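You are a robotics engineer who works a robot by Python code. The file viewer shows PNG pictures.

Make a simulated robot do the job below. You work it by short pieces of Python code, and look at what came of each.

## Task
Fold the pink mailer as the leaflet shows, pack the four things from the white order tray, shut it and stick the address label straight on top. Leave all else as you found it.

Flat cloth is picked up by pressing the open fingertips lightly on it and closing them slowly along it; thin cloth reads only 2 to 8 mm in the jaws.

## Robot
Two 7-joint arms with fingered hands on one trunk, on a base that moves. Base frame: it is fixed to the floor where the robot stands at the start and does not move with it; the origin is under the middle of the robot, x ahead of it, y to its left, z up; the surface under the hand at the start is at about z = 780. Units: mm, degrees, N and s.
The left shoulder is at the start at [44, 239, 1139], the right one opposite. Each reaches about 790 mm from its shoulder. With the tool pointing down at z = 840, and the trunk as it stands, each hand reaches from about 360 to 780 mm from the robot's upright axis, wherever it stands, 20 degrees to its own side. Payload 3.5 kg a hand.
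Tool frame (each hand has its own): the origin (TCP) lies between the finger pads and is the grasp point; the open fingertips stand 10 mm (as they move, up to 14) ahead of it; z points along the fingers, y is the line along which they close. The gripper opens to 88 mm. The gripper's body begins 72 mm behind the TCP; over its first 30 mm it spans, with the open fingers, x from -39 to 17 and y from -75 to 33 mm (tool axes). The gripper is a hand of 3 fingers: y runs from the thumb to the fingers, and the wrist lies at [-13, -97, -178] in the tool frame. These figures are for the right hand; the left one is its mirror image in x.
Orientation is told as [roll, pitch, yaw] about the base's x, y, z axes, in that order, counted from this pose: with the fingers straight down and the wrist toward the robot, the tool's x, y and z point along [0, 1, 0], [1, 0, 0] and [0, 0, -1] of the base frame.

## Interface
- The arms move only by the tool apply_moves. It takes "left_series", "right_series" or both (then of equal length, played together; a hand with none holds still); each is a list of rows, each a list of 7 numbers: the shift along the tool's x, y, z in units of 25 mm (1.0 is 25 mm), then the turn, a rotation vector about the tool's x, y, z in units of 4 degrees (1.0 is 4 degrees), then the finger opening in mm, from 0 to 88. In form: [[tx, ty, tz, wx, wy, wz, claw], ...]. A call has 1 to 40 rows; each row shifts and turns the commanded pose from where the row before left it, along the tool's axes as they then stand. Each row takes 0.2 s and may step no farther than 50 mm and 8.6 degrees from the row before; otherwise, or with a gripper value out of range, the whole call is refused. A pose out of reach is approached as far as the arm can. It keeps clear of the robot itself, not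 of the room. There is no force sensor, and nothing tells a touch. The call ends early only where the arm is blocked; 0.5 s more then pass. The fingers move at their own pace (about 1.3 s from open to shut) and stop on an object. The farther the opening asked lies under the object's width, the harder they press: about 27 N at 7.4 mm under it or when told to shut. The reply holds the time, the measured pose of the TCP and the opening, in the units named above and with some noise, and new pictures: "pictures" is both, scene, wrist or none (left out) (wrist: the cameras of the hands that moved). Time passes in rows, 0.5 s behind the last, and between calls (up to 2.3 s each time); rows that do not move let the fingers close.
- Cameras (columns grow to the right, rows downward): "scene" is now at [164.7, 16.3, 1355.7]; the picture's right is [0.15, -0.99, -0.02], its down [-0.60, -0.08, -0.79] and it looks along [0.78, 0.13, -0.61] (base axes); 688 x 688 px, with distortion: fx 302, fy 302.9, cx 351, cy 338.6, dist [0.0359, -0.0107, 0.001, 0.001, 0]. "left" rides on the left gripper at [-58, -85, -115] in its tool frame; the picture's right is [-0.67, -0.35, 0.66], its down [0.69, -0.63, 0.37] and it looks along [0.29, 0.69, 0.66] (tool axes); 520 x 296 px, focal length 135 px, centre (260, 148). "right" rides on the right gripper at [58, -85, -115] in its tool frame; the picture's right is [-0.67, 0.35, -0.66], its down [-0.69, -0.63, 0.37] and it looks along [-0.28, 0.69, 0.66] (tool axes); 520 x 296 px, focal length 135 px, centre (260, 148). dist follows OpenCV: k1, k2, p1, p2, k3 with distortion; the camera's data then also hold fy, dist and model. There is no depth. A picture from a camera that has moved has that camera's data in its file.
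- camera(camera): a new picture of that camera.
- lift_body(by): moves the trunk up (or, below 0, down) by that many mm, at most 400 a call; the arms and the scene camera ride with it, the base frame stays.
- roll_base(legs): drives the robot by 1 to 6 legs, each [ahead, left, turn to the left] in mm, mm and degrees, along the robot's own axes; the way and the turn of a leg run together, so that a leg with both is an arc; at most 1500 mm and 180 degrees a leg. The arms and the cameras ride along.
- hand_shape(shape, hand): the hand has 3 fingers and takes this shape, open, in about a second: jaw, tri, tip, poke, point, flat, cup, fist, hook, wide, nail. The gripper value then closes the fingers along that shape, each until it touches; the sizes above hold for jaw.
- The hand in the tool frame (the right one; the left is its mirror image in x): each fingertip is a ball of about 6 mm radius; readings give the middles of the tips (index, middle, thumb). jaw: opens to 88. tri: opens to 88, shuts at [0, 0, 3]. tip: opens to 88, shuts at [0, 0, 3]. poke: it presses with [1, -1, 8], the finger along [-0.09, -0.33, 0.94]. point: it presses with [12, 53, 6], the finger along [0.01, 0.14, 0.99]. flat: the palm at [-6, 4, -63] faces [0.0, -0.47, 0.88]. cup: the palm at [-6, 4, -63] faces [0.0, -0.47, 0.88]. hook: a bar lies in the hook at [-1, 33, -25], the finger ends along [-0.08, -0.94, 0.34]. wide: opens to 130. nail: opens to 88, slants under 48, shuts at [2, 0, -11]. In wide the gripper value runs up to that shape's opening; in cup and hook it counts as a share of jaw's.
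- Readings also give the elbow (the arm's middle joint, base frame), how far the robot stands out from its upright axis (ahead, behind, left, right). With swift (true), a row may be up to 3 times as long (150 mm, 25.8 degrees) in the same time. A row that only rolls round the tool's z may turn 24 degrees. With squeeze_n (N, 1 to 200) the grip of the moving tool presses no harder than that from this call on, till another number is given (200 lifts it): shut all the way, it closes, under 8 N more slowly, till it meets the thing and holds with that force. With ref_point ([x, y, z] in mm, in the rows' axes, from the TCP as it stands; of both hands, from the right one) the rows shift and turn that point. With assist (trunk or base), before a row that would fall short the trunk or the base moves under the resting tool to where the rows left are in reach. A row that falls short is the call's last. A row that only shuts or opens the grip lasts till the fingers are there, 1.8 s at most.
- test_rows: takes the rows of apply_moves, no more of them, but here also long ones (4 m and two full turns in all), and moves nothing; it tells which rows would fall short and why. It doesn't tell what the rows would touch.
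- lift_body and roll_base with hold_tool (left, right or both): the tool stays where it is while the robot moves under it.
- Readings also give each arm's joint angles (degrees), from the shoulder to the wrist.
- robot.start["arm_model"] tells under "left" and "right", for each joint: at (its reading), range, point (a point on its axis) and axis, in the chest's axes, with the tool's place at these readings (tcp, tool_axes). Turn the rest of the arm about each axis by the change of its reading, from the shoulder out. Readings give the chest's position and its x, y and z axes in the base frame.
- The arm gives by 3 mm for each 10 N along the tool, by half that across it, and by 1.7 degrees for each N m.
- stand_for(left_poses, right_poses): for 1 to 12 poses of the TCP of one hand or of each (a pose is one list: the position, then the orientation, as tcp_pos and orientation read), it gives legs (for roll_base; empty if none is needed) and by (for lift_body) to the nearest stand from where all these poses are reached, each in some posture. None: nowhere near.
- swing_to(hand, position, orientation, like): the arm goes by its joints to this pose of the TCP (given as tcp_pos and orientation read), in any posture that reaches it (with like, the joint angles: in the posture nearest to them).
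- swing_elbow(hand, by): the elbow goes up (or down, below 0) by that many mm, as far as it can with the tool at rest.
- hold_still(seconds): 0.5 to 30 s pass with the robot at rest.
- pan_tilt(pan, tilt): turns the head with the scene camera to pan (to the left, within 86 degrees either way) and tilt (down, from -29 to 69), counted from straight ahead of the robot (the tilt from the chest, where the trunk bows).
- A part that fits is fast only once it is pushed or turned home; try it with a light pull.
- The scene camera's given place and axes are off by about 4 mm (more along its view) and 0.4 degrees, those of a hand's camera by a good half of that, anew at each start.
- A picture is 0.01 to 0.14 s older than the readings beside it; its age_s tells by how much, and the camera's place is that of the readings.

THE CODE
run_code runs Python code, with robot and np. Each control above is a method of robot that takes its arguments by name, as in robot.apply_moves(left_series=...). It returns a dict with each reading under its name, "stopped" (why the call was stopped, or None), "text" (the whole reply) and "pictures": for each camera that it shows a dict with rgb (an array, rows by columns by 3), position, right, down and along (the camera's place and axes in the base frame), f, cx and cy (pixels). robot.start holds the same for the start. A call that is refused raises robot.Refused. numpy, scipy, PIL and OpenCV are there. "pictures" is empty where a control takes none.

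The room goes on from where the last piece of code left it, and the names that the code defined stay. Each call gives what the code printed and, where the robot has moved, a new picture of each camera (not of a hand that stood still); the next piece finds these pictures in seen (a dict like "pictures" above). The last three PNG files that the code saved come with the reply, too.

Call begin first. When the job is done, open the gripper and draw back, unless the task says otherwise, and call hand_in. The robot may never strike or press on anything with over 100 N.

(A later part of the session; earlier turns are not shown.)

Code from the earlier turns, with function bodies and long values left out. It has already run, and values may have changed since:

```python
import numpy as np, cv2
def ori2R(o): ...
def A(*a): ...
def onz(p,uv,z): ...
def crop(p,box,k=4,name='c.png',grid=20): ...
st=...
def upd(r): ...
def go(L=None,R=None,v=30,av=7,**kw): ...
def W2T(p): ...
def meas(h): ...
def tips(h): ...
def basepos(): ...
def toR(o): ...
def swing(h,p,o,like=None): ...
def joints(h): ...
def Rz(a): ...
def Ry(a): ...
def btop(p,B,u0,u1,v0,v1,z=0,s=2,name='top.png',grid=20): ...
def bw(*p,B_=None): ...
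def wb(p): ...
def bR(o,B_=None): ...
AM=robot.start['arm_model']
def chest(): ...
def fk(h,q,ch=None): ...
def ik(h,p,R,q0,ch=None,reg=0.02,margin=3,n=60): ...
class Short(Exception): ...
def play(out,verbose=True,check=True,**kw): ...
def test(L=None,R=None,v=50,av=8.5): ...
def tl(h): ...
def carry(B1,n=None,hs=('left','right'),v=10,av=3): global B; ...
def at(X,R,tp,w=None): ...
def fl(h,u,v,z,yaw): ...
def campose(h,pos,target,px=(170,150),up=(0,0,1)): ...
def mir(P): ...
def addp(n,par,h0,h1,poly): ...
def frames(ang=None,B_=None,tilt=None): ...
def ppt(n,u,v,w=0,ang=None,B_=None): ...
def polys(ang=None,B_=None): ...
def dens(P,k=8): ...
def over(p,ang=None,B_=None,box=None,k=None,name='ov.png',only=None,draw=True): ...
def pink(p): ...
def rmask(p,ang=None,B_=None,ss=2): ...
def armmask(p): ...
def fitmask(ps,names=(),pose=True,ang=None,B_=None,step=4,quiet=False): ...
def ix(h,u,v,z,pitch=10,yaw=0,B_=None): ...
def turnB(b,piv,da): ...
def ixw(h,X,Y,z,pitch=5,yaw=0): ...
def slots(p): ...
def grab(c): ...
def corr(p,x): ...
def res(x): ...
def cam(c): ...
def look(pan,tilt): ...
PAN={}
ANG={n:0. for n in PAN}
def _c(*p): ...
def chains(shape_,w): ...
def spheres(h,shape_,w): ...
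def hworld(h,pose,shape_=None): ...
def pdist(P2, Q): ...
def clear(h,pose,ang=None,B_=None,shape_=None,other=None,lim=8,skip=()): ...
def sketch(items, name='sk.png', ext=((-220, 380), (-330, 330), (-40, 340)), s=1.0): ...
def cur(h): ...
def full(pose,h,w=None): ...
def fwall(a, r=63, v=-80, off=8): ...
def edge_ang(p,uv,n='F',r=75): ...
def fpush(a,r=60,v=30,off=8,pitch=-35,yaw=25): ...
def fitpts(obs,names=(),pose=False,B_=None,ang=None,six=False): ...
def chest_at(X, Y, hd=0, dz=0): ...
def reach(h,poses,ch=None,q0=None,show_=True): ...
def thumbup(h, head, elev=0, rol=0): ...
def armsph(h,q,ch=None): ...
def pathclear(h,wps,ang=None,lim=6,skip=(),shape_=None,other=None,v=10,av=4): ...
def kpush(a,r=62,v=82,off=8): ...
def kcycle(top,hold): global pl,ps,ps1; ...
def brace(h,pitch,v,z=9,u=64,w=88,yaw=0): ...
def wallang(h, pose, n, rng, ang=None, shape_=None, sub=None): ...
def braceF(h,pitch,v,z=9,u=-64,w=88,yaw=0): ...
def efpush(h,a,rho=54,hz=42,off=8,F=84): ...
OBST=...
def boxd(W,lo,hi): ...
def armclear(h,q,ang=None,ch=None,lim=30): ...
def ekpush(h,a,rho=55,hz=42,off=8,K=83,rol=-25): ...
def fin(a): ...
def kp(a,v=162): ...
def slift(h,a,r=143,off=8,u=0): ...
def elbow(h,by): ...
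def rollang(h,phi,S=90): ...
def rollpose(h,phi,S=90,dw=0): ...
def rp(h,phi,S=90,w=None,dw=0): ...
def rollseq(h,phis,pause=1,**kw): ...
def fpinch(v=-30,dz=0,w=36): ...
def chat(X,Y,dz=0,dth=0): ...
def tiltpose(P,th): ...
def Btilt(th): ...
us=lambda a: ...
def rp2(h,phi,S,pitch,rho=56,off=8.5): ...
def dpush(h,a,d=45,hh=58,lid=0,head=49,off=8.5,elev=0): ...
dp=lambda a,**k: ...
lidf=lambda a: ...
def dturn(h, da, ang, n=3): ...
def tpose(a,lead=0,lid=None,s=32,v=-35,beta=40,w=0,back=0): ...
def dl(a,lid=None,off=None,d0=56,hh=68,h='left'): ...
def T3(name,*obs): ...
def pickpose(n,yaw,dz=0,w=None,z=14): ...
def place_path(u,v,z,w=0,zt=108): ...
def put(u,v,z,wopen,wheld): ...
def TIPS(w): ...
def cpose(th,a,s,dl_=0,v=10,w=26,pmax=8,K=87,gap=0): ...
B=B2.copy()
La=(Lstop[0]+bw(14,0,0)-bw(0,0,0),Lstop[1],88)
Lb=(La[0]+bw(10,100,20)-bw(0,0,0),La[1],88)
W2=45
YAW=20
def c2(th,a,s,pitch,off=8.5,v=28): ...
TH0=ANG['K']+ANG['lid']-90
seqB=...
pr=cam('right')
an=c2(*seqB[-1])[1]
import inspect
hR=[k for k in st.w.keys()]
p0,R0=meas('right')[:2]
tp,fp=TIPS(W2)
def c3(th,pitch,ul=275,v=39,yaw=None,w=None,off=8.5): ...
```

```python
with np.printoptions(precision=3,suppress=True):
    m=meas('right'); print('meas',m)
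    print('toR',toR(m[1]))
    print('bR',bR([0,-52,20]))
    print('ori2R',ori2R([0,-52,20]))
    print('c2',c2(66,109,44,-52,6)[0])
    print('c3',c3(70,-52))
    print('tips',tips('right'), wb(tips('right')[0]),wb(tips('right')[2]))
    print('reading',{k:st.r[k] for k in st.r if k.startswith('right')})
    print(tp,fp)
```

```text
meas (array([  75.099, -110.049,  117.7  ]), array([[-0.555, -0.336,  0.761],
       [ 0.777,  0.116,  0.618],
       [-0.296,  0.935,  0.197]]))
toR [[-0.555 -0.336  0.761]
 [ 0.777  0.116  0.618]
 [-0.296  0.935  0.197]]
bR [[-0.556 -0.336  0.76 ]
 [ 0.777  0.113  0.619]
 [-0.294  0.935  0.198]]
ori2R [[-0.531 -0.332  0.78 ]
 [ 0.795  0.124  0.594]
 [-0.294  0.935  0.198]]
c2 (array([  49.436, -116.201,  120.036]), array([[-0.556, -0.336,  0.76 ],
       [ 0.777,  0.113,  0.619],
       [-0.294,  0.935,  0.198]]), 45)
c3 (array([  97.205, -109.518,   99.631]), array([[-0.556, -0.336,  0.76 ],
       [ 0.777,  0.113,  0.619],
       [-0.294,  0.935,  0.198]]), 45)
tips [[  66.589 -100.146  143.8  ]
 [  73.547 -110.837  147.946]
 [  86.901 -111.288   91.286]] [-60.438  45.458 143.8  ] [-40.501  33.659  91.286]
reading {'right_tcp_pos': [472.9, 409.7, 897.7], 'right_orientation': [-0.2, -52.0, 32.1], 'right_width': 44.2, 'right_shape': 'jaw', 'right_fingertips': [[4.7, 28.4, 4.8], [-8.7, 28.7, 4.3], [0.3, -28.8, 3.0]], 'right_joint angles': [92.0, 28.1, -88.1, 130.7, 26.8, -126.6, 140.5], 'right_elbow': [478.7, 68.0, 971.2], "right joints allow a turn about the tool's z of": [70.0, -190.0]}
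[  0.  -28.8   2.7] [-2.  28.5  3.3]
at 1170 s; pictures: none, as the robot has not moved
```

```python
import types,dis
def gnames(fn):
    out=set()
    def rec(c):
        for i in dis.get_instructions(c):
            if i.opname=='LOAD_GLOBAL': out.add(i.argval)
        for k in c.co_consts:
            if isinstance(k,types.CodeType): rec(k)
    rec(fn.__code__); return out
USED={}
for n_,fn_ in list(globals().items()):
    if isinstance(fn_,types.FunctionType) and fn_.__globals__ is globals():
        for g_ in gnames(fn_):
            if g_ in globals() and not isinstance(globals()[g_],(types.FunctionType,types.ModuleType,type)): USED.setdefault(g_,[]).append(n_)
for k_,v_ in USED.items(): print(k_, type(globals()[k_]).__name__, v_[:5])
R0=np.array([[0.,1,0],[1,0,0],[0,0,-1]])
with np.printoptions(precision=3,suppress=True):
    print(ori2R([0,-52,20])); print(meas('right')); print(c2(66,109,44,-52,6)[0])
```

```text
R0 ndarray ['ori2R', 'R2ori']
st S ['upd', 'meas', 'sync', 'show', 'rows_from']
RT ndarray ['meas', 'T2W', 'W2T', 'cvt', 'swing']
robot Robot ['play', 'test', 'cam', 'shape', 'swing']
CAL dict ['cam', 'look']
LO ndarray ['leaf']
LV ndarray ['leaf']
LU ndarray ['leaf']
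TO ndarray ['T2W', 'W2T']
TH float ['basepos']
ims list ['snap']
B ndarray ['bw', 'wb', 'bR', 'carry', 'frames']
AM dict ['fk', 'ik', 'reach']
FL dict ['fl']
PAN dict ['addp', 'frames', 'polys', 'clear', 'armclear']
s int ['hh']
ANG dict ['frames', 'fitmask', 'fitpts', 'kcycle', 'tpose']
IN dict ['ix', 'ixw']
SL list ['slots', 'res']
OBS list ['grab', 'res']
idx dict ['res']
HS dict ['chains']
UB float ['fwall', 'fpush', 'kpush', 'ekpush', 'efpush']
PT dict ['fpush', 'kpush', 'ekpush', 'efpush', 'kp']
OBST list ['armclear']
ps dict ['kcycle']
pl dict ['kcycle']
ps1 dict ['kcycle']
VB float ['slift']
IT dict ['pickpose']
R0_ ndarray ['place_path', 'put']
W2 int ['c2', 'c3']
YAW int ['c2', 'c3']
[[-0.342  0.579  0.74 ]
 [ 0.94   0.211  0.27 ]
 [ 0.     0.788 -0.616]]
(array([  75.099, -110.049,  117.7  ]), array([[-0.371,  0.571,  0.732],
       [ 0.929,  0.23 ,  0.291],
       [-0.002,  0.788, -0.616]]))
(array([  75.638, -111.979,  117.995]), array([[-0.372,  0.571,  0.731],
       [ 0.928,  0.229,  0.294],
       [ 0.   ,  0.788, -0.616]]), 45)
at 1170 s; pictures: none, as the robot has not moved
```

```python
tpt,fpt=TIPS(W2)
pm,Rm=meas('right')
print('thumb',wb(pm+Rm@tpt),'finger',wb(pm+Rm@fpt))
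SEQ=[(70,-52),(72,-46),(74,-38),(76,-30),(78,-24),(82,-16),(86,-11),(90,-8)]
for th_,pi_ in SEQ:
    P_=c3(th_,pi_)
    print(th_,pi_,'thumb',np.round(wb(P_[0]+P_[1]@tpt)),'finger',np.round(wb(P_[0]+P_[1]@fpt)),'lid edge',np.round(wb(ppt('lid',298,30,0,{'K':88,'lid':th_+2}))))
reach('right',[c3(*a_) for a_ in SEQ]);
pc=cam('scene'); pr_=cam('right'); pl_=cam('left')
```

```text
thumb [-66.9  29.9  93.3] finger [-32.6  40.3 138.1]
70 -52 thumb [-70.  29.  83.] finger [-36.  39. 128.] lid edge [-60.  30. 127.]
72 -46 thumb [-76.  27.  83.] finger [-38.  39. 124.] lid edge [-62.  30. 123.]
74 -38 thumb [-83.  25.  85.] finger [-39.  39. 119.] lid edge [-64.  30. 118.]
76 -30 thumb [-88.  24.  87.] finger [-41.  39. 115.] lid edge [-65.  30. 113.]
78 -24 thumb [-92.  23.  88.] finger [-42.  39. 111.] lid edge [-66.  30. 108.]
82 -16 thumb [-97.  22.  87.] finger [-44.  39. 103.] lid edge [-68.  30.  97.]
86 -11 thumb [-99.  22.  84.] finger [-45.  39.  94.] lid edge [-69.  30.  87.]
90 -8 thumb [-100.   21.   78.] finger [-46.  39.  85.] lid edge [-69.  30.  77.]
   r [  91   28  -90  130   25 -126  142] e0 elbow [  23. -449.  185.] wrist [ -58. -177.  139.]
   r [  91   28  -86  131   32 -125  139] e0 elbow [  23. -451.  187.] wrist [ -58. -176.  152.]
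   r [  92   28  -81  132   43 -124  136] e0 elbow [  24. -452.  193.] wrist [ -54. -174.  171.]
   r [  93   29  -76  131   54 -123  133] e0 elbow [  26. -451.  200.] wrist [ -47. -171.  188.]
   r [  94   29  -73  129   62 -122  131] e0 elbow [  27. -450.  207.] wrist [ -41. -168.  199.]
   r [  95   29  -70  126   71 -120  129] e0 elbow [  29. -448.  215.] wrist [ -30. -163.  209.]
   r [  95   29  -69  124   76 -119  127] e0 elbow [  29. -446.  217.] wrist [ -23. -160.  211.]
   r [  95   28  -69  123   78 -117  125] e0 elbow [  29. -445.  216.] wrist [ -18. -157.  209.]
at 1173 s; pictures: none, as the robot has not moved
```

```python
SEQ=[(67,-49),(70,-43),(73,-35),(76,-27),(80,-19)]
r_=go(R=[c3(*a_) for a_ in SEQ],v=5,av=3)
pm,Rm=meas('right')
print('thumb',wb(pm+Rm@tpt),'finger',wb(pm+Rm@fpt),tl('right'))
```

```text
t=1178.1 | L [213.6 -91.3  57.8] [  0.1  -0.  -85.6] w88.0 | R [  58.5 -113.9  100.3] [ -0.2 -19.1  21.9] w45.7 
   err right [ 1.   0.7 -0.5] [-0.1 -0.2  0. ] q [  96   29  -72  128   69 -120  131]
thumb [-93.7  22.9  88.3] finger [-42.   39.7 106.5] r z100.3 tips [[5.0, 28.2, 3.0], [-9.2, 28.9, 3.2], [0.3, -28.8, 3.0]] tz [106.7 106.8  88. ]
at 1178 s; pictures: scene, right, left
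```

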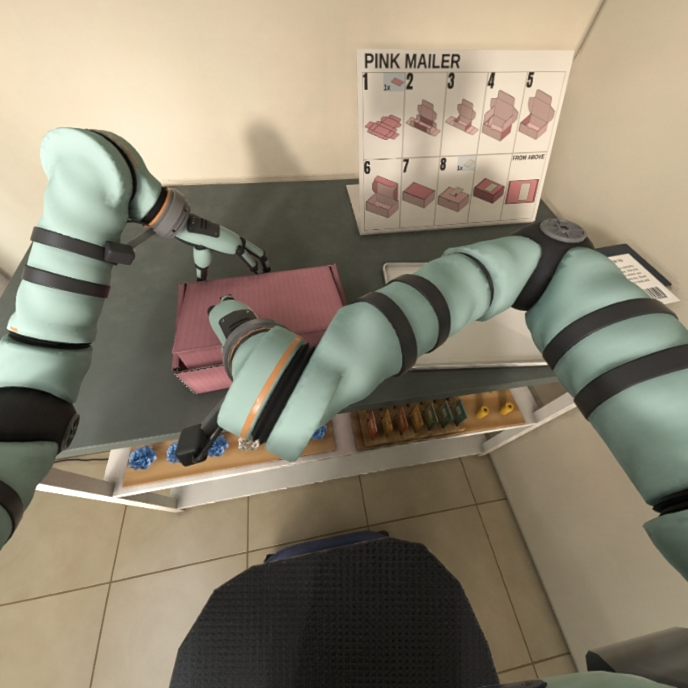

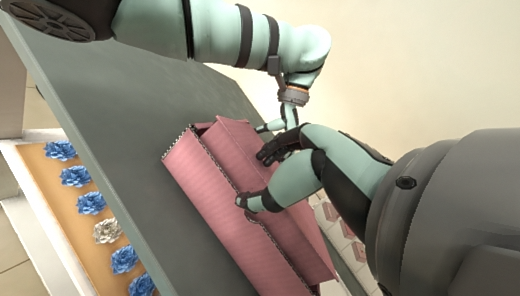

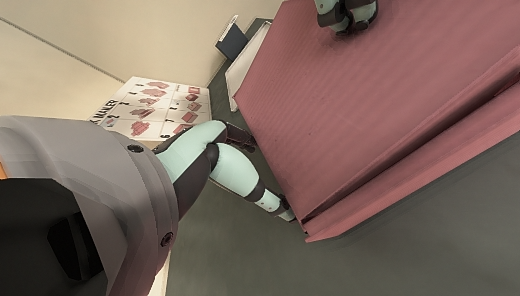

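```python
SEQ=[(83,-14),(86,-10),(88,-8),(89.5,-7)]
r_=go(R=[c3(*a_) for a_ in SEQ],v=4,av=3)
pm,Rm=meas('right')
print('thumb',wb(pm+Rm@tpt),'finger',wb(pm+Rm@fpt),tl('right'))
```

```text
t=1179.8 | L [213.7 -91.3  57.9] [  0.1  -0.  -85.6] w88.0 | R [  54.1 -114.8   86.5] [-0.2 -7.2 21.9] w45.2 
   err right [0.6 0.1 0.2] [-0.1 -0.3  0.1] q [  97   29  -69  123   80 -116  126]
thumb [-99.9  21.5  80.2] finger [-45.7  39.2  86.8] r z86.5 tips [[6.6, 28.6, 4.1], [-8.9, 27.6, 2.0], [0.3, -28.8, 3.0]] tz [86.  88.  79.9]
at 1180 s; pictures: scene, right
```

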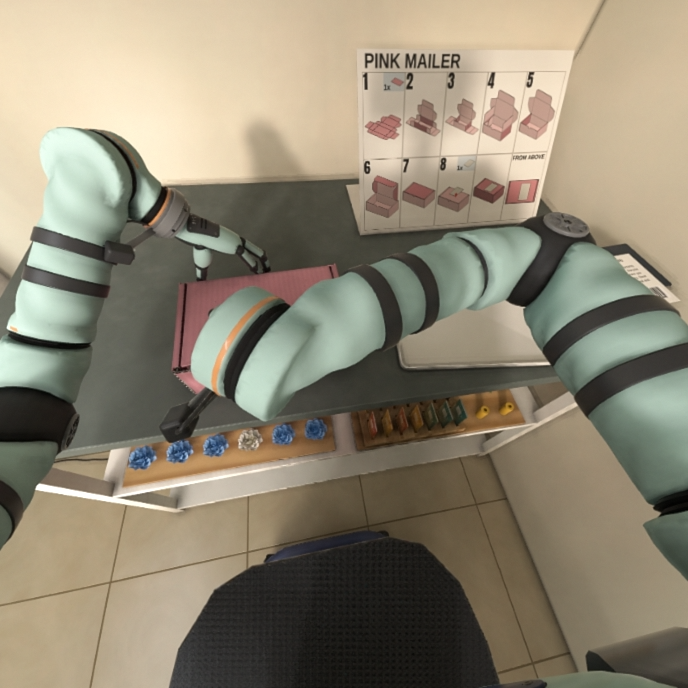

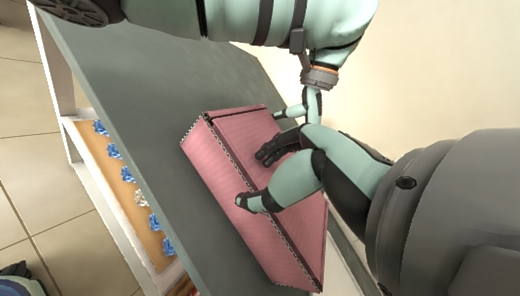

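```python
r_=go(R=[c3(90.2,-7)],v=2,av=3)
upd(robot.hold_still(seconds=8))
pm,Rm=meas('right')
print('thumb',wb(pm+Rm@tpt),'finger',wb(pm+Rm@fpt),tl('right'))
pr_=cam('right'); pl_=cam('left')
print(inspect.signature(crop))
ANG.update({'lid':92,'tuck':92,'K':88,'F':87})
over(pr_,box=(160,80,350,296),k=4,name='o1.png'); over(pl_,box=(200,0,520,260),k=3,name='o2.png')
```

```text
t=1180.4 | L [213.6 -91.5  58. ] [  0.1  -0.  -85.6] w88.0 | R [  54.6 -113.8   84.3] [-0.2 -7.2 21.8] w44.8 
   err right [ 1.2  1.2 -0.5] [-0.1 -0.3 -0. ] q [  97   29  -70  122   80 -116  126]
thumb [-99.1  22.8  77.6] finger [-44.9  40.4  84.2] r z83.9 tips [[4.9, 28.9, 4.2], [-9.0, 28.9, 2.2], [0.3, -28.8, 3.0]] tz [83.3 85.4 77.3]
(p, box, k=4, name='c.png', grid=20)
at 1188 s; pictures: scene, o1.png, o2.png
```

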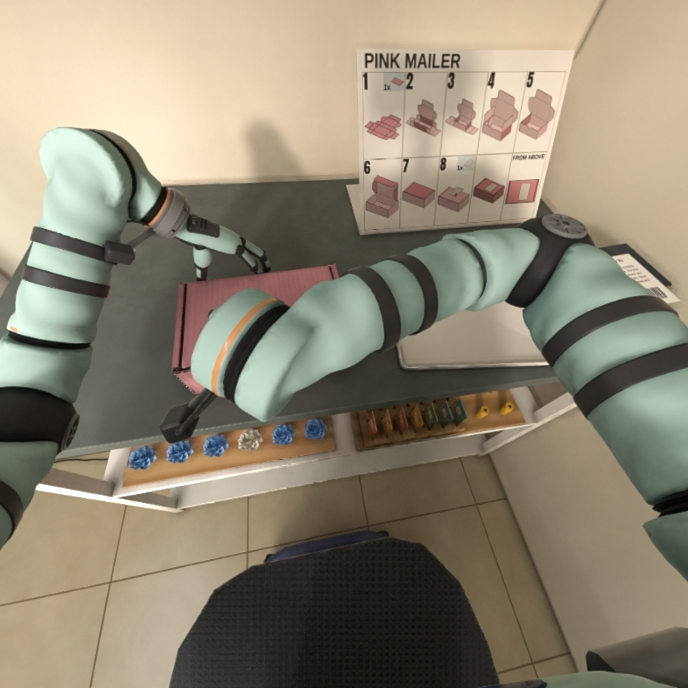

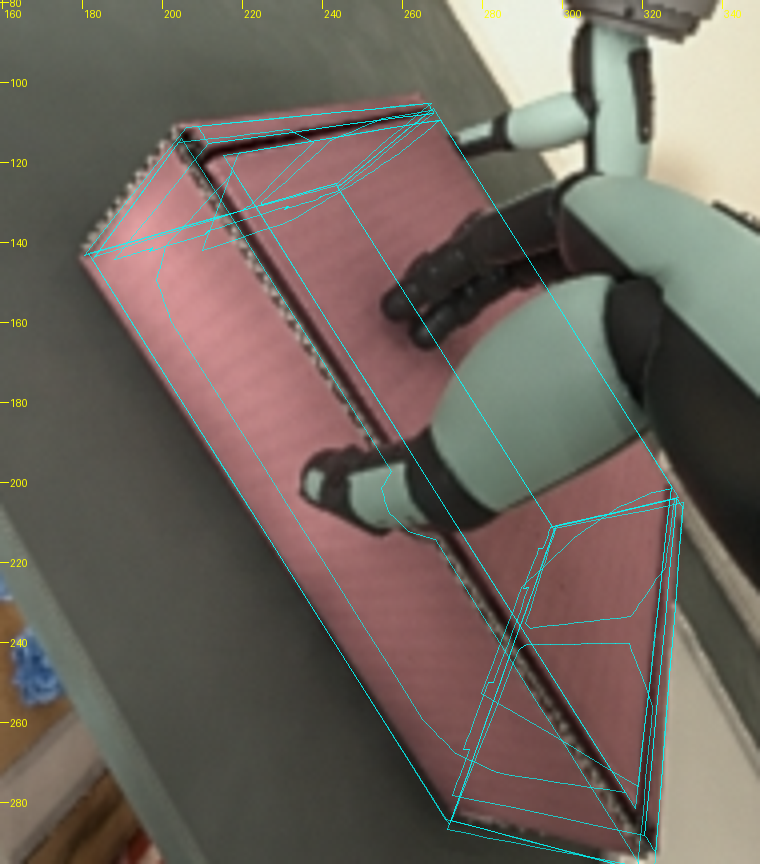

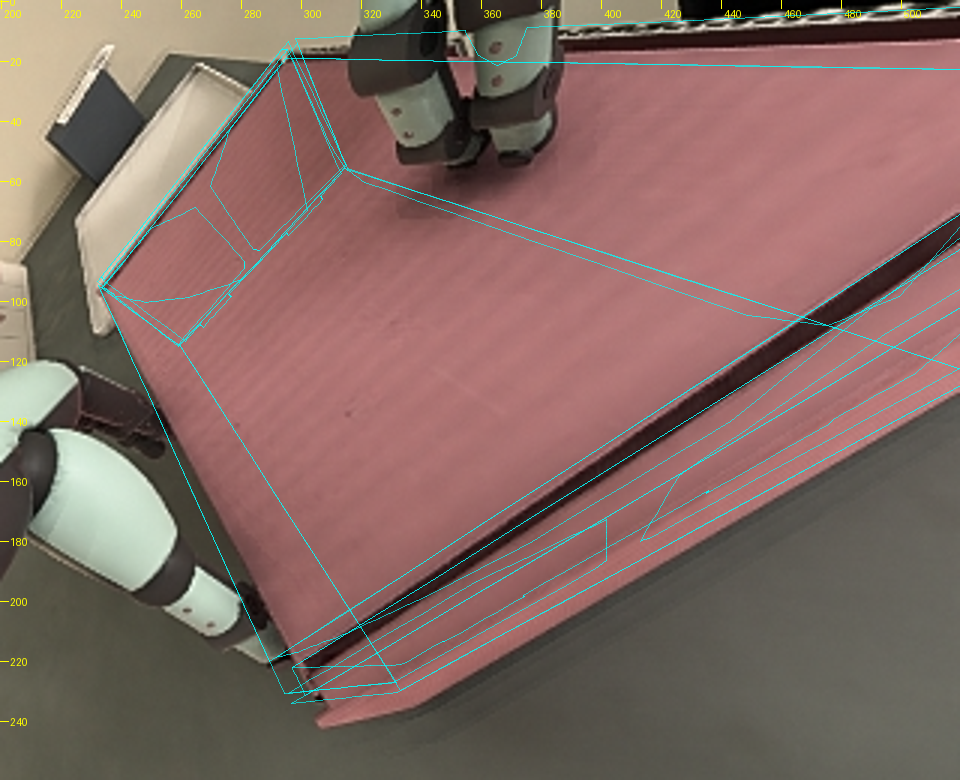

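```python
P_=c3(90.2,-7)
r_=go(R=[(P_[0]+A(0,0,12),P_[1],45)],v=4,av=3)
r_=go(R=[(P_[0]+A(-15,0,55),P_[1],45)],v=15,av=3)
upd(robot.hold_still(seconds=3))
pr_=cam('right'); pl_=cam('left')
over(pr_,box=(160,80,350,296),k=4,name='o1.png',draw=False); over(pl_,box=(200,0,520,260),k=3,name='o2.png',draw=False)
```

```text
t=1189.3 | L [213.8 -91.3  57.9] [  0.1  -0.  -85.6] w88.0 | R [  55.1 -113.5   97.2] [-0.2 -7.2 21.8] w45.4 
   err right [1.6 1.5 0.4] [-0.1 -0.3 -0. ] q [  99   29  -68  122   82 -117  126]
t=1190.6 | L [213.7 -91.3  57.8] [  0.1  -0.  -85.6] w88.0 | R [  38.4 -114.   140.5] [-0.2 -7.2 21.8] w45.4 
   err right [-0.   0.9  0.7] [-0.1 -0.3 -0. ] q [ 106   30  -66  124   92 -120  130]
at 1194 s; pictures: scene, right, o1.png, o2.png
```

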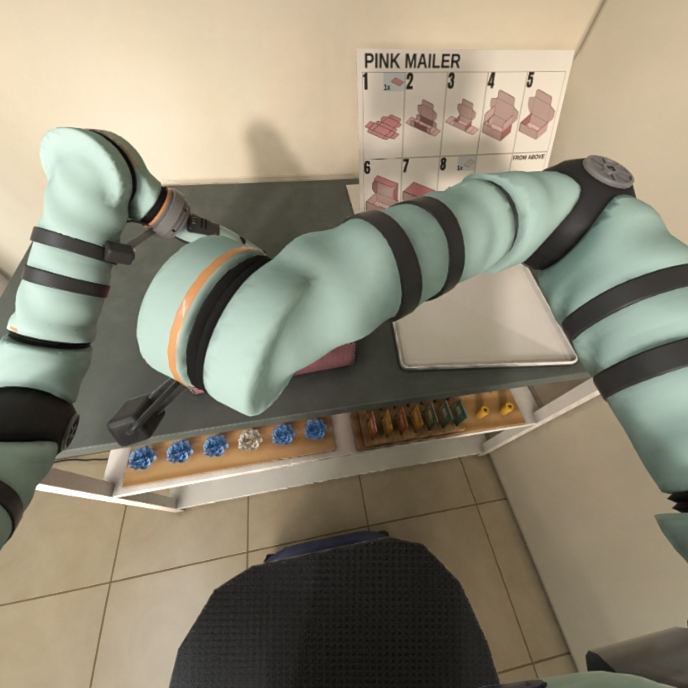

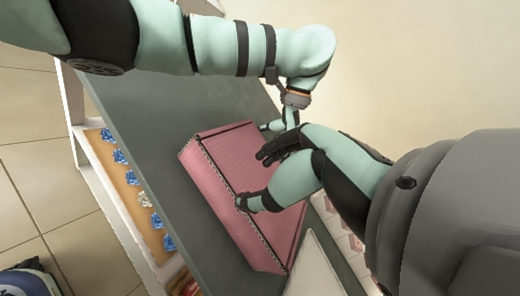

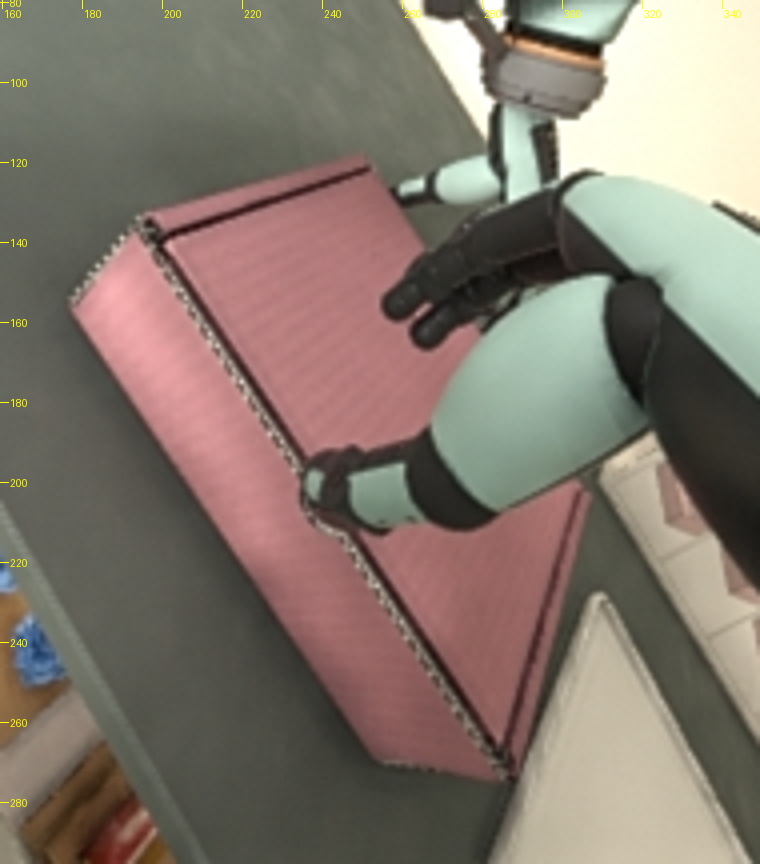

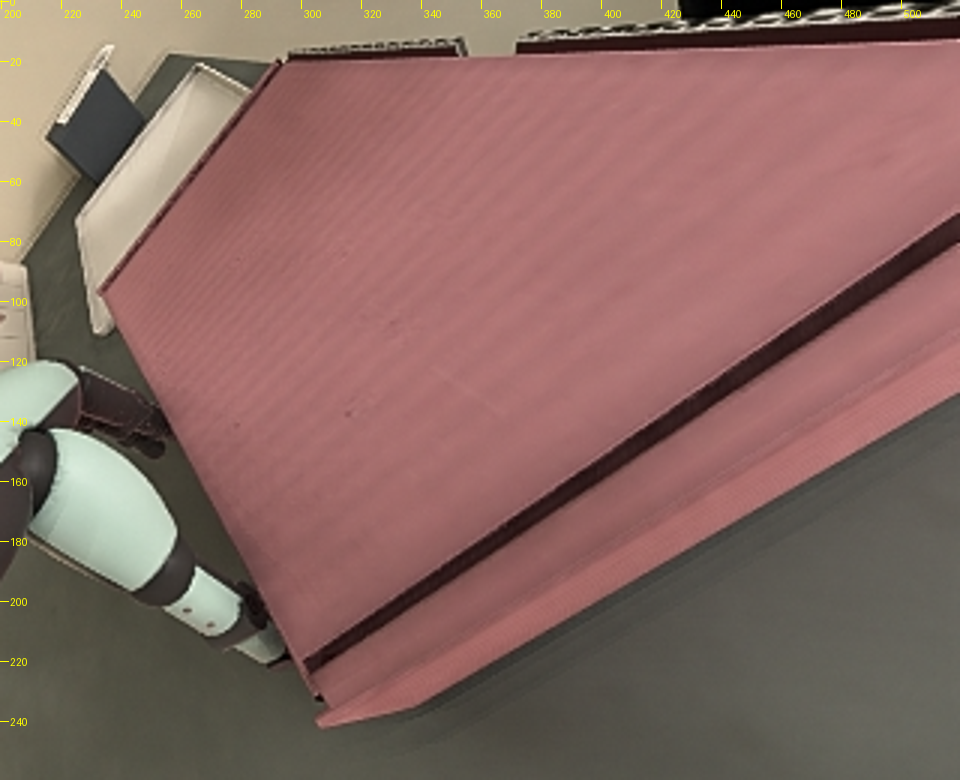

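```python
for k_ in ['F','K','lid','tuck','SL','bL']: print(k_,PAN[k_])
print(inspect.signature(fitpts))
crop(pr_,(170,110,260,170),k=10,name='c1.png',grid=10); crop(pr_,(240,190,320,290),k=9,name='c2.png',grid=10)
```

```text
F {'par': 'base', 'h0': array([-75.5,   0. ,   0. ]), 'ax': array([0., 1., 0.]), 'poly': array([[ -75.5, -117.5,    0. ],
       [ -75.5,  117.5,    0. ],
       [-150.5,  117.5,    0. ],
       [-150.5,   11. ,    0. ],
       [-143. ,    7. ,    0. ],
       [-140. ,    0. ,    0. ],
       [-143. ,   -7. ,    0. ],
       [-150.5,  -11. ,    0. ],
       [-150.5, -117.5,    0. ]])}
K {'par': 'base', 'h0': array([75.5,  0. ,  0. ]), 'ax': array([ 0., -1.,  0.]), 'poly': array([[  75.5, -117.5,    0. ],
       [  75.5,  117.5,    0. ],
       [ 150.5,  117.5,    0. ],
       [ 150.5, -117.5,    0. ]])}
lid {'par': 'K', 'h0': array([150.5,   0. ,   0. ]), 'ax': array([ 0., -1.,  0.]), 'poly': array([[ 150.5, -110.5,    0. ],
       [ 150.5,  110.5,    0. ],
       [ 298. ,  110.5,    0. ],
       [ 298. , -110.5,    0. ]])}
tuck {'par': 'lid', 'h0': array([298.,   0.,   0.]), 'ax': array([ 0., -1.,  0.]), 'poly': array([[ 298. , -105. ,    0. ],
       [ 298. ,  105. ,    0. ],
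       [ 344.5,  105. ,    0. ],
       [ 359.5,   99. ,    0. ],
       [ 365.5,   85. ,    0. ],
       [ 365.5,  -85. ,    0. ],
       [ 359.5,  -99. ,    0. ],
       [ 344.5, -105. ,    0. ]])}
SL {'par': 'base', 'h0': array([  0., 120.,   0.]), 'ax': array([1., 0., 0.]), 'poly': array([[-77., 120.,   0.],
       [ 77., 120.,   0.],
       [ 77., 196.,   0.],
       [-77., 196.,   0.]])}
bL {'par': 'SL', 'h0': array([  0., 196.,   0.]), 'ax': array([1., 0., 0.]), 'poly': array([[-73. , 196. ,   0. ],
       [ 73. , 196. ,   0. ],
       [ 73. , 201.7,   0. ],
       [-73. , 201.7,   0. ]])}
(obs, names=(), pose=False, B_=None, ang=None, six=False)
at 1194 s; pictures: c1.png, c2.png
```

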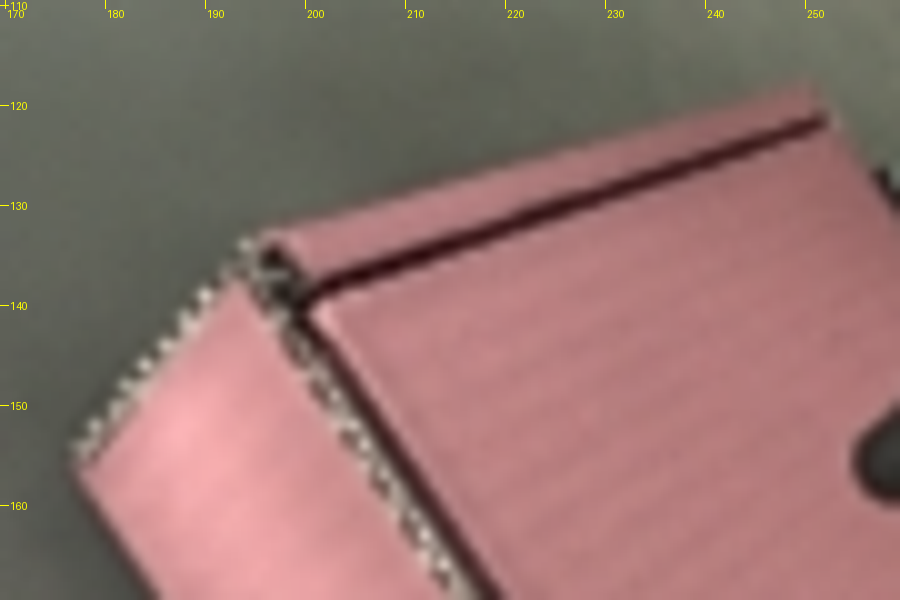

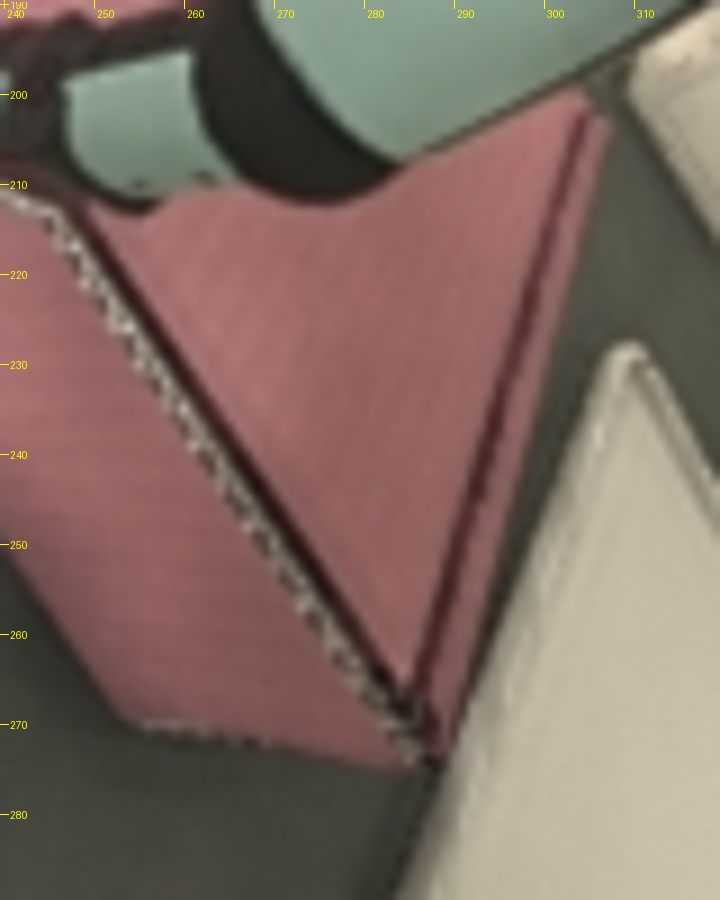

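```python
print(La if 'La' in globals() else None); print(Lb if 'Lb' in globals() else None)
pl0,Rl0=meas('left')
wl=[(pl0+A(20,0,0),Rl0,88),(pl0+A(25,10,70),Rl0,88),(pl0+A(0,130,100),bR([0,0,-60]),88)]
print(pathclear('left',wl))
reach('left',wl);
print(OBST)
```

```text
(array([233.8, -90.1,  58. ]), array([[ 1. ,  0.1,  0. ],
       [ 0.1, -1. ,  0. ],
       [ 0. ,  0. , -1. ]]), 88)
(array([240.5,  10.1,  78. ]), array([[ 1. ,  0.1,  0. ],
       [ 0.1, -1. ,  0. ],
       [ 0. ,  0. , -1. ]]), 88)
{}
   l [  71   23   -9   71  108 -124   -8] e0 elbow [ -6.  92. 113.] wrist [241. -27. 192.]
   l [  79   28  -10   69  117 -129   -1] e0 elbow [ 12. 101. 159.] wrist [246. -17. 262.]
   l [  68   46   -4   89  118 -125   21] e0 elbow [-33. 202. 150.] wrist [191. 100. 292.]
[('table', (-8, -760, -780), (595, 304, 0)), ('shelf', (378, 616, -780), (620, 1100, 25)), ('wall', (605, -900, -780), (900, 2000, 1500)), ('leaflet', (385, -770, 0), (560, -338, 270)), ('rwall', (-900, -1200, -780), (900, -815, 1500)), ('tray', (35, -680, 0), (295, -345, 35)), ('printer', (55, -822, 0), (208, -695, 78))]
at 1194 s; pictures: none, as the robot has not moved
```

```python
r_=go(L=wl[:2],v=15)
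r_=go(L=wl[2:],v=30)
pm,Rm=meas('right')
wr=[(A(40,-220,170),bR([0,-10,15]),45),(A(60,-380,170),bR([0,-10,10]),45)]
reach('right',wr); print(pathclear('right',wr))
print({k:st.r[k] for k in st.r if 'stand' in k or 'chest' in k})
```

```text
t=1195.9 | L [240.  -82.4 128.3] [  0.1  -0.  -85.6] w88.0 | R [  38.5 -114.1  140.3] [-0.2 -7.2 21.9] w45.4 
   err left [ 1.2 -1.1  0.5] [0. 0. 0.] q [  80   28  -10   70  118 -130    0]
t=1197.4 | L [213.8  38.3 157.4] [  0.   -0.3 -58.4] w88.0 | R [  38.9 -114.   140.1] [-0.2 -7.1 21.8] w45.4 
   err left [ 0.  -0.4 -0.4] [-0.3 -0.2 -0.2] q [  68   46   -5   90  118 -124   21]
   r [ 104   51  -60  140   99 -120  132] e0 elbow [   8. -542.  300.] wrist [ -39. -257.  291.]
   r [  59   47   -3  141  126 -161  118] e16 elbow [ -62. -602.  117.] wrist [  -3. -411.  299.]
{}
{'stands out': [651.0, 252.0, 471.0, 314.0], 'chest position': [89.9, 260.5, 1033.1], 'chest axes': [[0.9419, 0.166, -0.292], [-0.1738, 0.9848, -0.0008], [0.2874, 0.0515, 0.9564]]}
at 1197 s; pictures: scene, left
```

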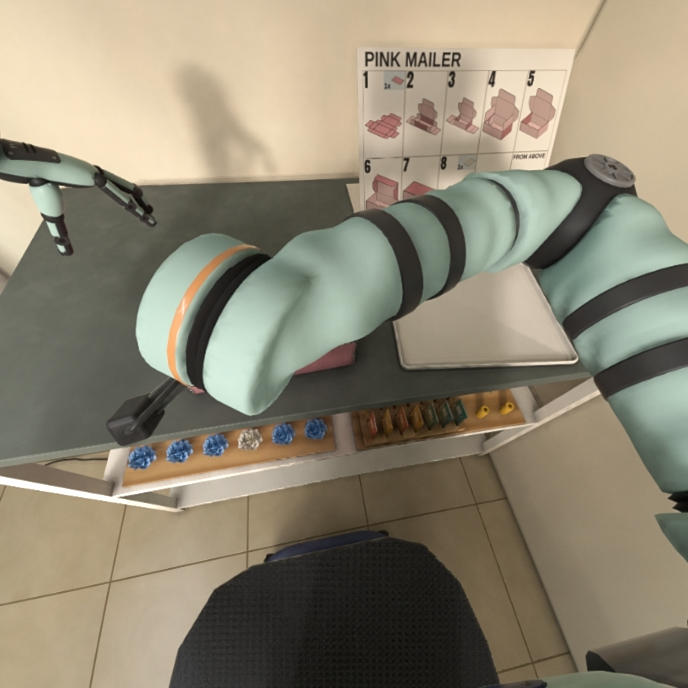

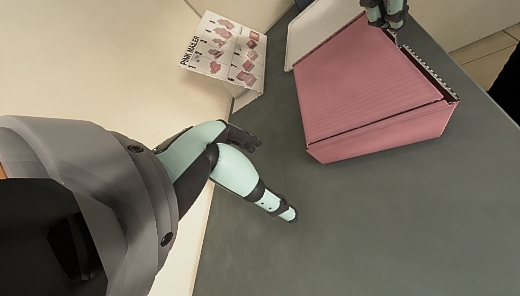

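```python
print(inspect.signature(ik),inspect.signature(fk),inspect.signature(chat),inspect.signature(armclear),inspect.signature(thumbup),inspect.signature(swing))
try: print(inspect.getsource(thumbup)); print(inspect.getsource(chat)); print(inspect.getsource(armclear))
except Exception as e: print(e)
print(AM['right']['range']); print(AM['left']['range'])
wr=[(A(70,-220,160),bR([0,-10,15]),45),(A(160,-400,140),bR([0,-10,10]),45)]
reach('right',wr); print(pathclear('right',wr))
```

```text
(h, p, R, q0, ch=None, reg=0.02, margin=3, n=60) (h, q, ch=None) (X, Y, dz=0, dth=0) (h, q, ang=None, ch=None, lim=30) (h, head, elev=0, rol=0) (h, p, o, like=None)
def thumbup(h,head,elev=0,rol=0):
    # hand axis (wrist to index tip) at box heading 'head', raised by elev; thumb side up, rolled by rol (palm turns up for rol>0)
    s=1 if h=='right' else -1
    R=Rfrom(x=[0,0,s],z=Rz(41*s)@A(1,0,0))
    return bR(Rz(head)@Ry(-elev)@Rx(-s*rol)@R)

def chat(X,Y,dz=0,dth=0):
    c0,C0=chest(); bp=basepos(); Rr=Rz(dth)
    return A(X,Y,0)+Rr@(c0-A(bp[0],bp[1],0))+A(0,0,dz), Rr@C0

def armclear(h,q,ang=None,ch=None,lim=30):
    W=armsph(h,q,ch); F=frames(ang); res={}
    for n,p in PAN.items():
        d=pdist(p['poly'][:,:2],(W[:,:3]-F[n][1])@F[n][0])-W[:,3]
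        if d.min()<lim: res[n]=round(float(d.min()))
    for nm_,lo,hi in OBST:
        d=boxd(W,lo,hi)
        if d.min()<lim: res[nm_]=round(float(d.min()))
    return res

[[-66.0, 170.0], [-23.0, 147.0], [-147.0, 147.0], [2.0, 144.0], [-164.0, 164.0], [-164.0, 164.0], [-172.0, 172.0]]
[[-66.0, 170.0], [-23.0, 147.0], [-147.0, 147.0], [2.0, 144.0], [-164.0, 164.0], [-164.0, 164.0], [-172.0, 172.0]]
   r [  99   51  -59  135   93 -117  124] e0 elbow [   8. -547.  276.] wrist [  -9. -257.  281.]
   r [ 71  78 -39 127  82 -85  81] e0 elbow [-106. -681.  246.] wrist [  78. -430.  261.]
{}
at 1197 s; pictures: none, as the robot has not moved
```

```python
r_=go(R=wr,v=30)
pb=look(0,45)
pr_=cam('right')
over(pb,name='o1.png')
```

```text
t=1200.2 | L [213.5  37.9 157.9] [  0.1  -0.3 -58.4] w88.0 | R [ 160.  -399.   141.3] [  0.1 -10.1  12.1] w45.4 
   err right [0.  1.  1.3] [ 0.1 -0.1  0.2] q [ 70  78 -38 127  82 -85  80]
at 1201 s; pictures: scene, right, o1.png
```

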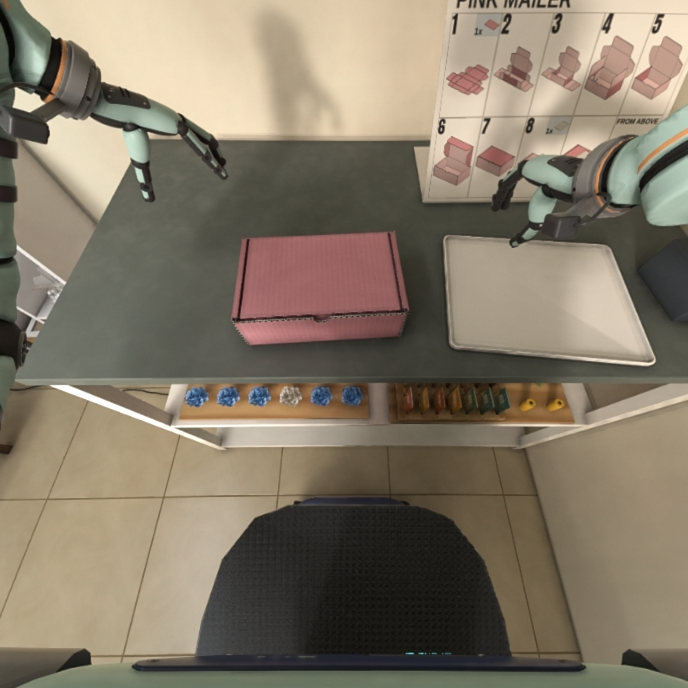

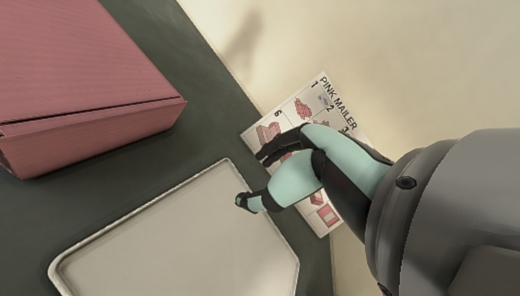

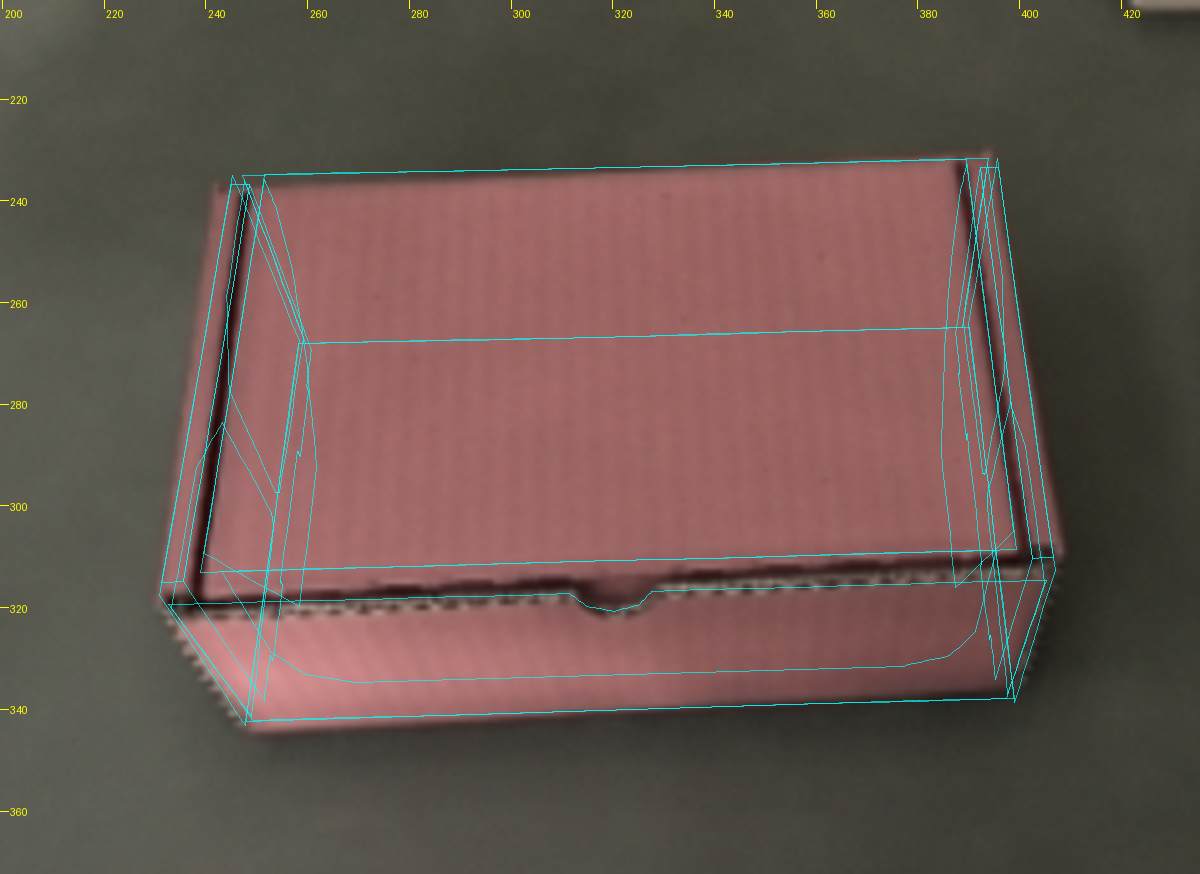

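```python
LABH=5.2
LABN=A(61.4,-767.3,75.)   # middle of the near end
def lpose(G,head,yawrel,tilt=0,flip=False,w=0,pit=0):
    # pinch at G, label heading 'head', nose-down tilt about the label's cross axis; hand heading head+yawrel
    Rb=ori2R([0,-90+pit,0])
    if flip: Rb=Rb@Rz(180)
    return (A(G),Rz(head)@Ry(tilt)@Rz(yawrel)@Rb,w)
rng=np.random.default_rng(0)
def iksearch(h,pose,ch,n=25):
    lo,hi=A(AM[h]['range']).T; out=[]
    for i in range(n):
        q0=lo+(hi-lo)*rng.uniform(.15,.85,7)
        q,e=ik(h,pose[0],toR(pose[1]),q0,ch,n=60)
        if e<1:
            mg=np.minimum(q-lo,hi-q).min(); pts=fk(h,q,ch)[2]
            out.append((mg,q,pts[3],armclear(h,q,None,ch,40)))
    out.sort(key=lambda t:-t[0]); return out
import time
G0=LABN+Rz(LABH)@A(13,0,0)
t0=time.time()
for h_,Yb,yr,fl_ in [('right',-400,-25,False),('right',-400,-25,True),('right',-400,-60,True),('right',-250,-60,True),('left',-450,-50,False),('left',-450,-50,True)]:
    ch_=chat(-400,Yb)
    o_=iksearch(h_,lpose(G0,LABH,yr,0,fl_),ch_,12)
    print(h_,Yb,yr,fl_,len(o_))
    for t_ in o_[:4]: print('   %.0f'%t_[0],np.round(t_[1]).astype(int),np.round(t_[2]),t_[3])
print(time.time()-t0)
```

```text
right -400 -25 False 9
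   25 [ -4  24  -2 119  47  50 -63] [-381. -764.  -21.] {'table': 7, 'rwall': -1}
   23 [  33   76  -68  121   51  134 -109] [-212. -916.  151.] {'table': 7, 'rwall': -52}
   21 [  11   65  -39  120  -56 -105  151] [-280. -905.   97.] {'table': 7, 'rwall': -52}
   17 [  0  -6  20 119 -10  30  -5] [-365. -617.  -50.] {'table': 7}
right -400 -25 True 2
   3 [-63 122  52 140  42 -83 -37] [-194. -902.  340.] {'rwall': -52}
   3 [-50 125  39 141  42 -81 -34] [-185. -893.  355.] {'rwall': -52}
right -400 -60 True 3
   6 [  70   74  -66  135  102 -158   13] [-108. -882.  219.] {'rwall': -52}
   5 [ 133   62 -142  134 -159  102  126] [ -55. -784.  400.] {'rwall': -21}
   3 [ 134   60 -144  134   84 -100   10] [ -53. -776.  406.] {'rwall': -13}
right -250 -60 True 8
   16 [ 37   0  39 128 117 108 -26] [-176. -489.  -33.] {}
   16 [ 113  101 -125  128   59  -93  -27] [-196. -765.  338.] {'rwall': -2}
   7 [125  -1 140 128  -4 -44 101] [  -7. -364.  313.] {}
   6 [-29 141   8 123  62 -71 -16] [-154. -689.  413.] {}
left -450 -50 False 9
   9 [ 82 -13 -95  52 -50 -87 163] [ -75. -374.  101.] {'table': -31, 'tray': 5, 'printer': 32}
   8 [ 65 -15 -71  52  54  67 -60] [-113. -363.   51.] {'table': -31, 'tray': 5, 'printer': 32}
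   7 [ 61 -16 -65  51  48  63 -57] [-125. -364.   42.] {'table': -31, 'tray': 5, 'printer': 32}
   6 [  60  -17  -63   51 -103  -61  158] [-130. -365.   38.] {'table': -31, 'tray': 5, 'printer': 32}
left -450 -50 True 7
   20 [117  -3 -93  78  56 -62 -73] [ -25. -383.  271.] {}
   20 [120  -3 -96  78  56 -60 -71] [ -28. -387.  284.] {}
   11 [  81  -12  -61   78   37  -83 -105] [ -62. -368.  113.] {}
   9 [ 121   -4  -97   78 -155   59   78] [ -30. -389.  288.] {}
2.4505839347839355
at 1201 s; pictures: none, as the robot has not moved
```

```python
print('start in T',W2T(A(0,0,780)), basepos())
from PIL import Image
p1=look(-86,50); Image.fromarray(p1['rgb']).save('a1.png')
p2=look(86,50); Image.fromarray(p2['rgb']).save('a2.png')
p3=look(-35,30)
```

```text
start in T [-462.6 -430.     0. ] [-388.7 -189.8    0.2]
at 1209 s; pictures: scene, a1.png, a2.png
```

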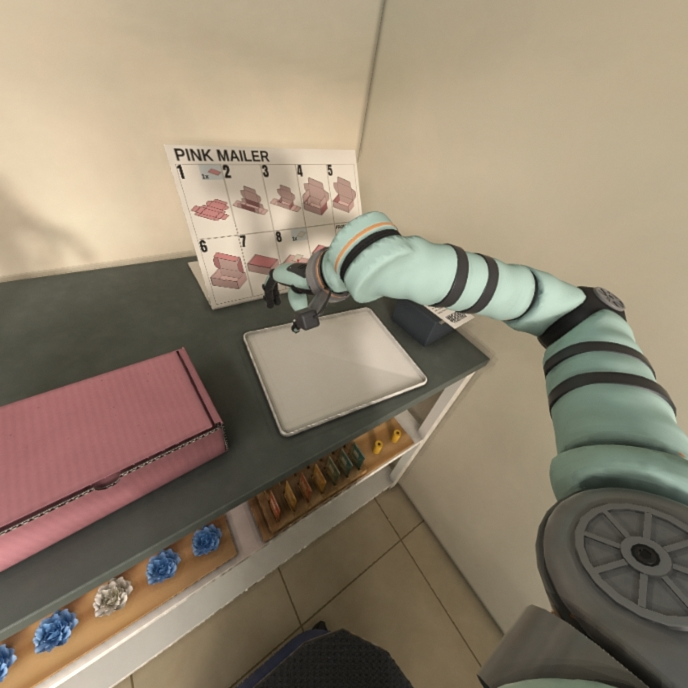

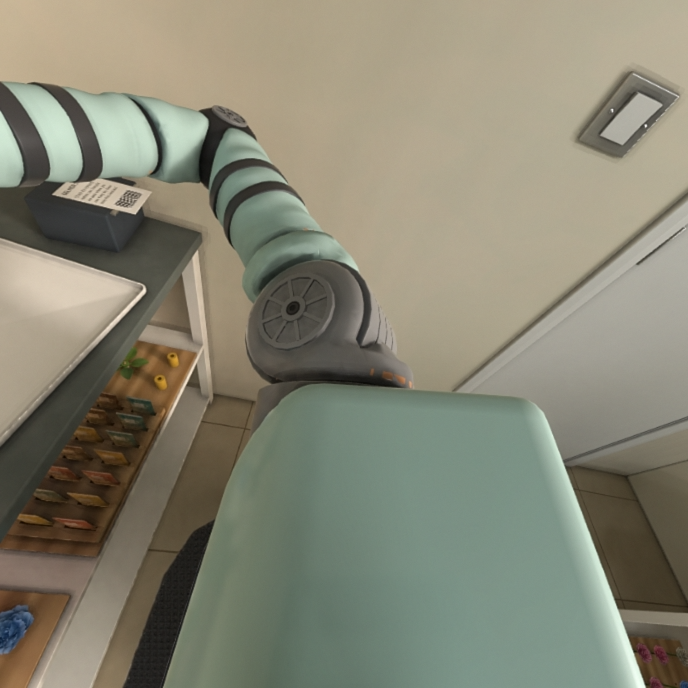

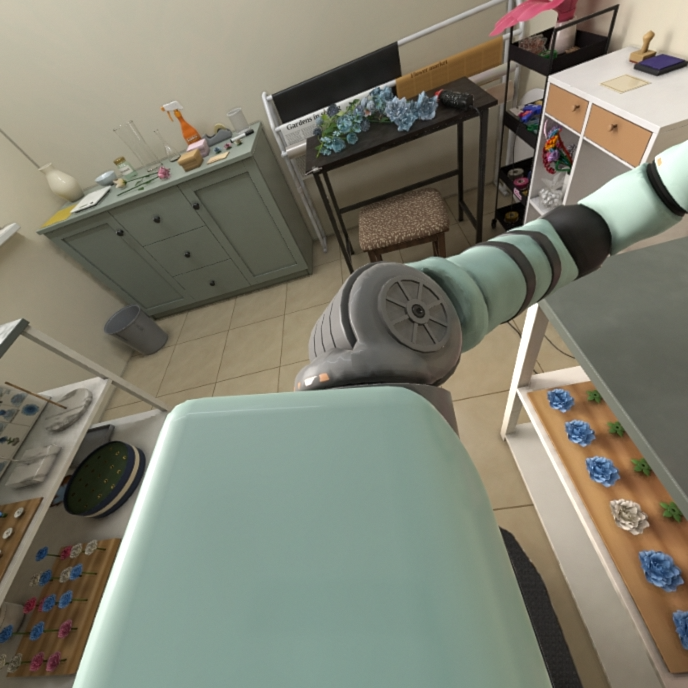

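```python
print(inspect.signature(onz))
for uv in [(165,412),(25,320),(108,380),(90,688)]:
    print(uv,[np.round(onz(p2,uv,z_)) for z_ in (-700,-600,-300,0)])
for uv in [(620,612),(688,612),(212,400),(565,466),(400,485)]:
    print(uv,[np.round(onz(p1,uv,z_)) for z_ in (-780,-600,0)])
c_=onz(p1,(630,115),0); o_=W2T(A(p1['position'])) if abs(p1['position'][2])>1000 else A(p1['position'])
print(o_, c_, o_+(c_-o_)*(-830-o_[1])/(c_[1]-o_[1]))
crop(p1,(15,160,185,270),k=6,name='c1.png')
```

```text
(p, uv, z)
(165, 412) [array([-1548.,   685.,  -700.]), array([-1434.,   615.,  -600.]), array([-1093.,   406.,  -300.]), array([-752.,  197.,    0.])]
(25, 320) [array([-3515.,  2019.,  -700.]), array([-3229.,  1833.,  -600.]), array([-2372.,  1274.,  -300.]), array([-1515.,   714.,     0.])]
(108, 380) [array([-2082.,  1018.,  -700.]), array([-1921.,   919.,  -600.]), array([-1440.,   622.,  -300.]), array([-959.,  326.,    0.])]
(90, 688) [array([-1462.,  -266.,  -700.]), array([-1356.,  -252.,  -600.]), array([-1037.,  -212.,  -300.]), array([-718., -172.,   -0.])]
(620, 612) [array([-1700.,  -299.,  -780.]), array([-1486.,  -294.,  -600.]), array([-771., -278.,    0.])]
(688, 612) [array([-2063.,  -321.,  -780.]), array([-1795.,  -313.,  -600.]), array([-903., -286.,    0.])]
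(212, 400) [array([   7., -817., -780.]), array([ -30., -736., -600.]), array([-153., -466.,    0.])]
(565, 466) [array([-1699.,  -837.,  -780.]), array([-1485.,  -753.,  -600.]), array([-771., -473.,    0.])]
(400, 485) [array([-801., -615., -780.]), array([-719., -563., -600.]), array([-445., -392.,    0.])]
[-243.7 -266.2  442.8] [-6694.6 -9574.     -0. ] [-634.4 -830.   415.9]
at 1209 s; pictures: c1.png
```

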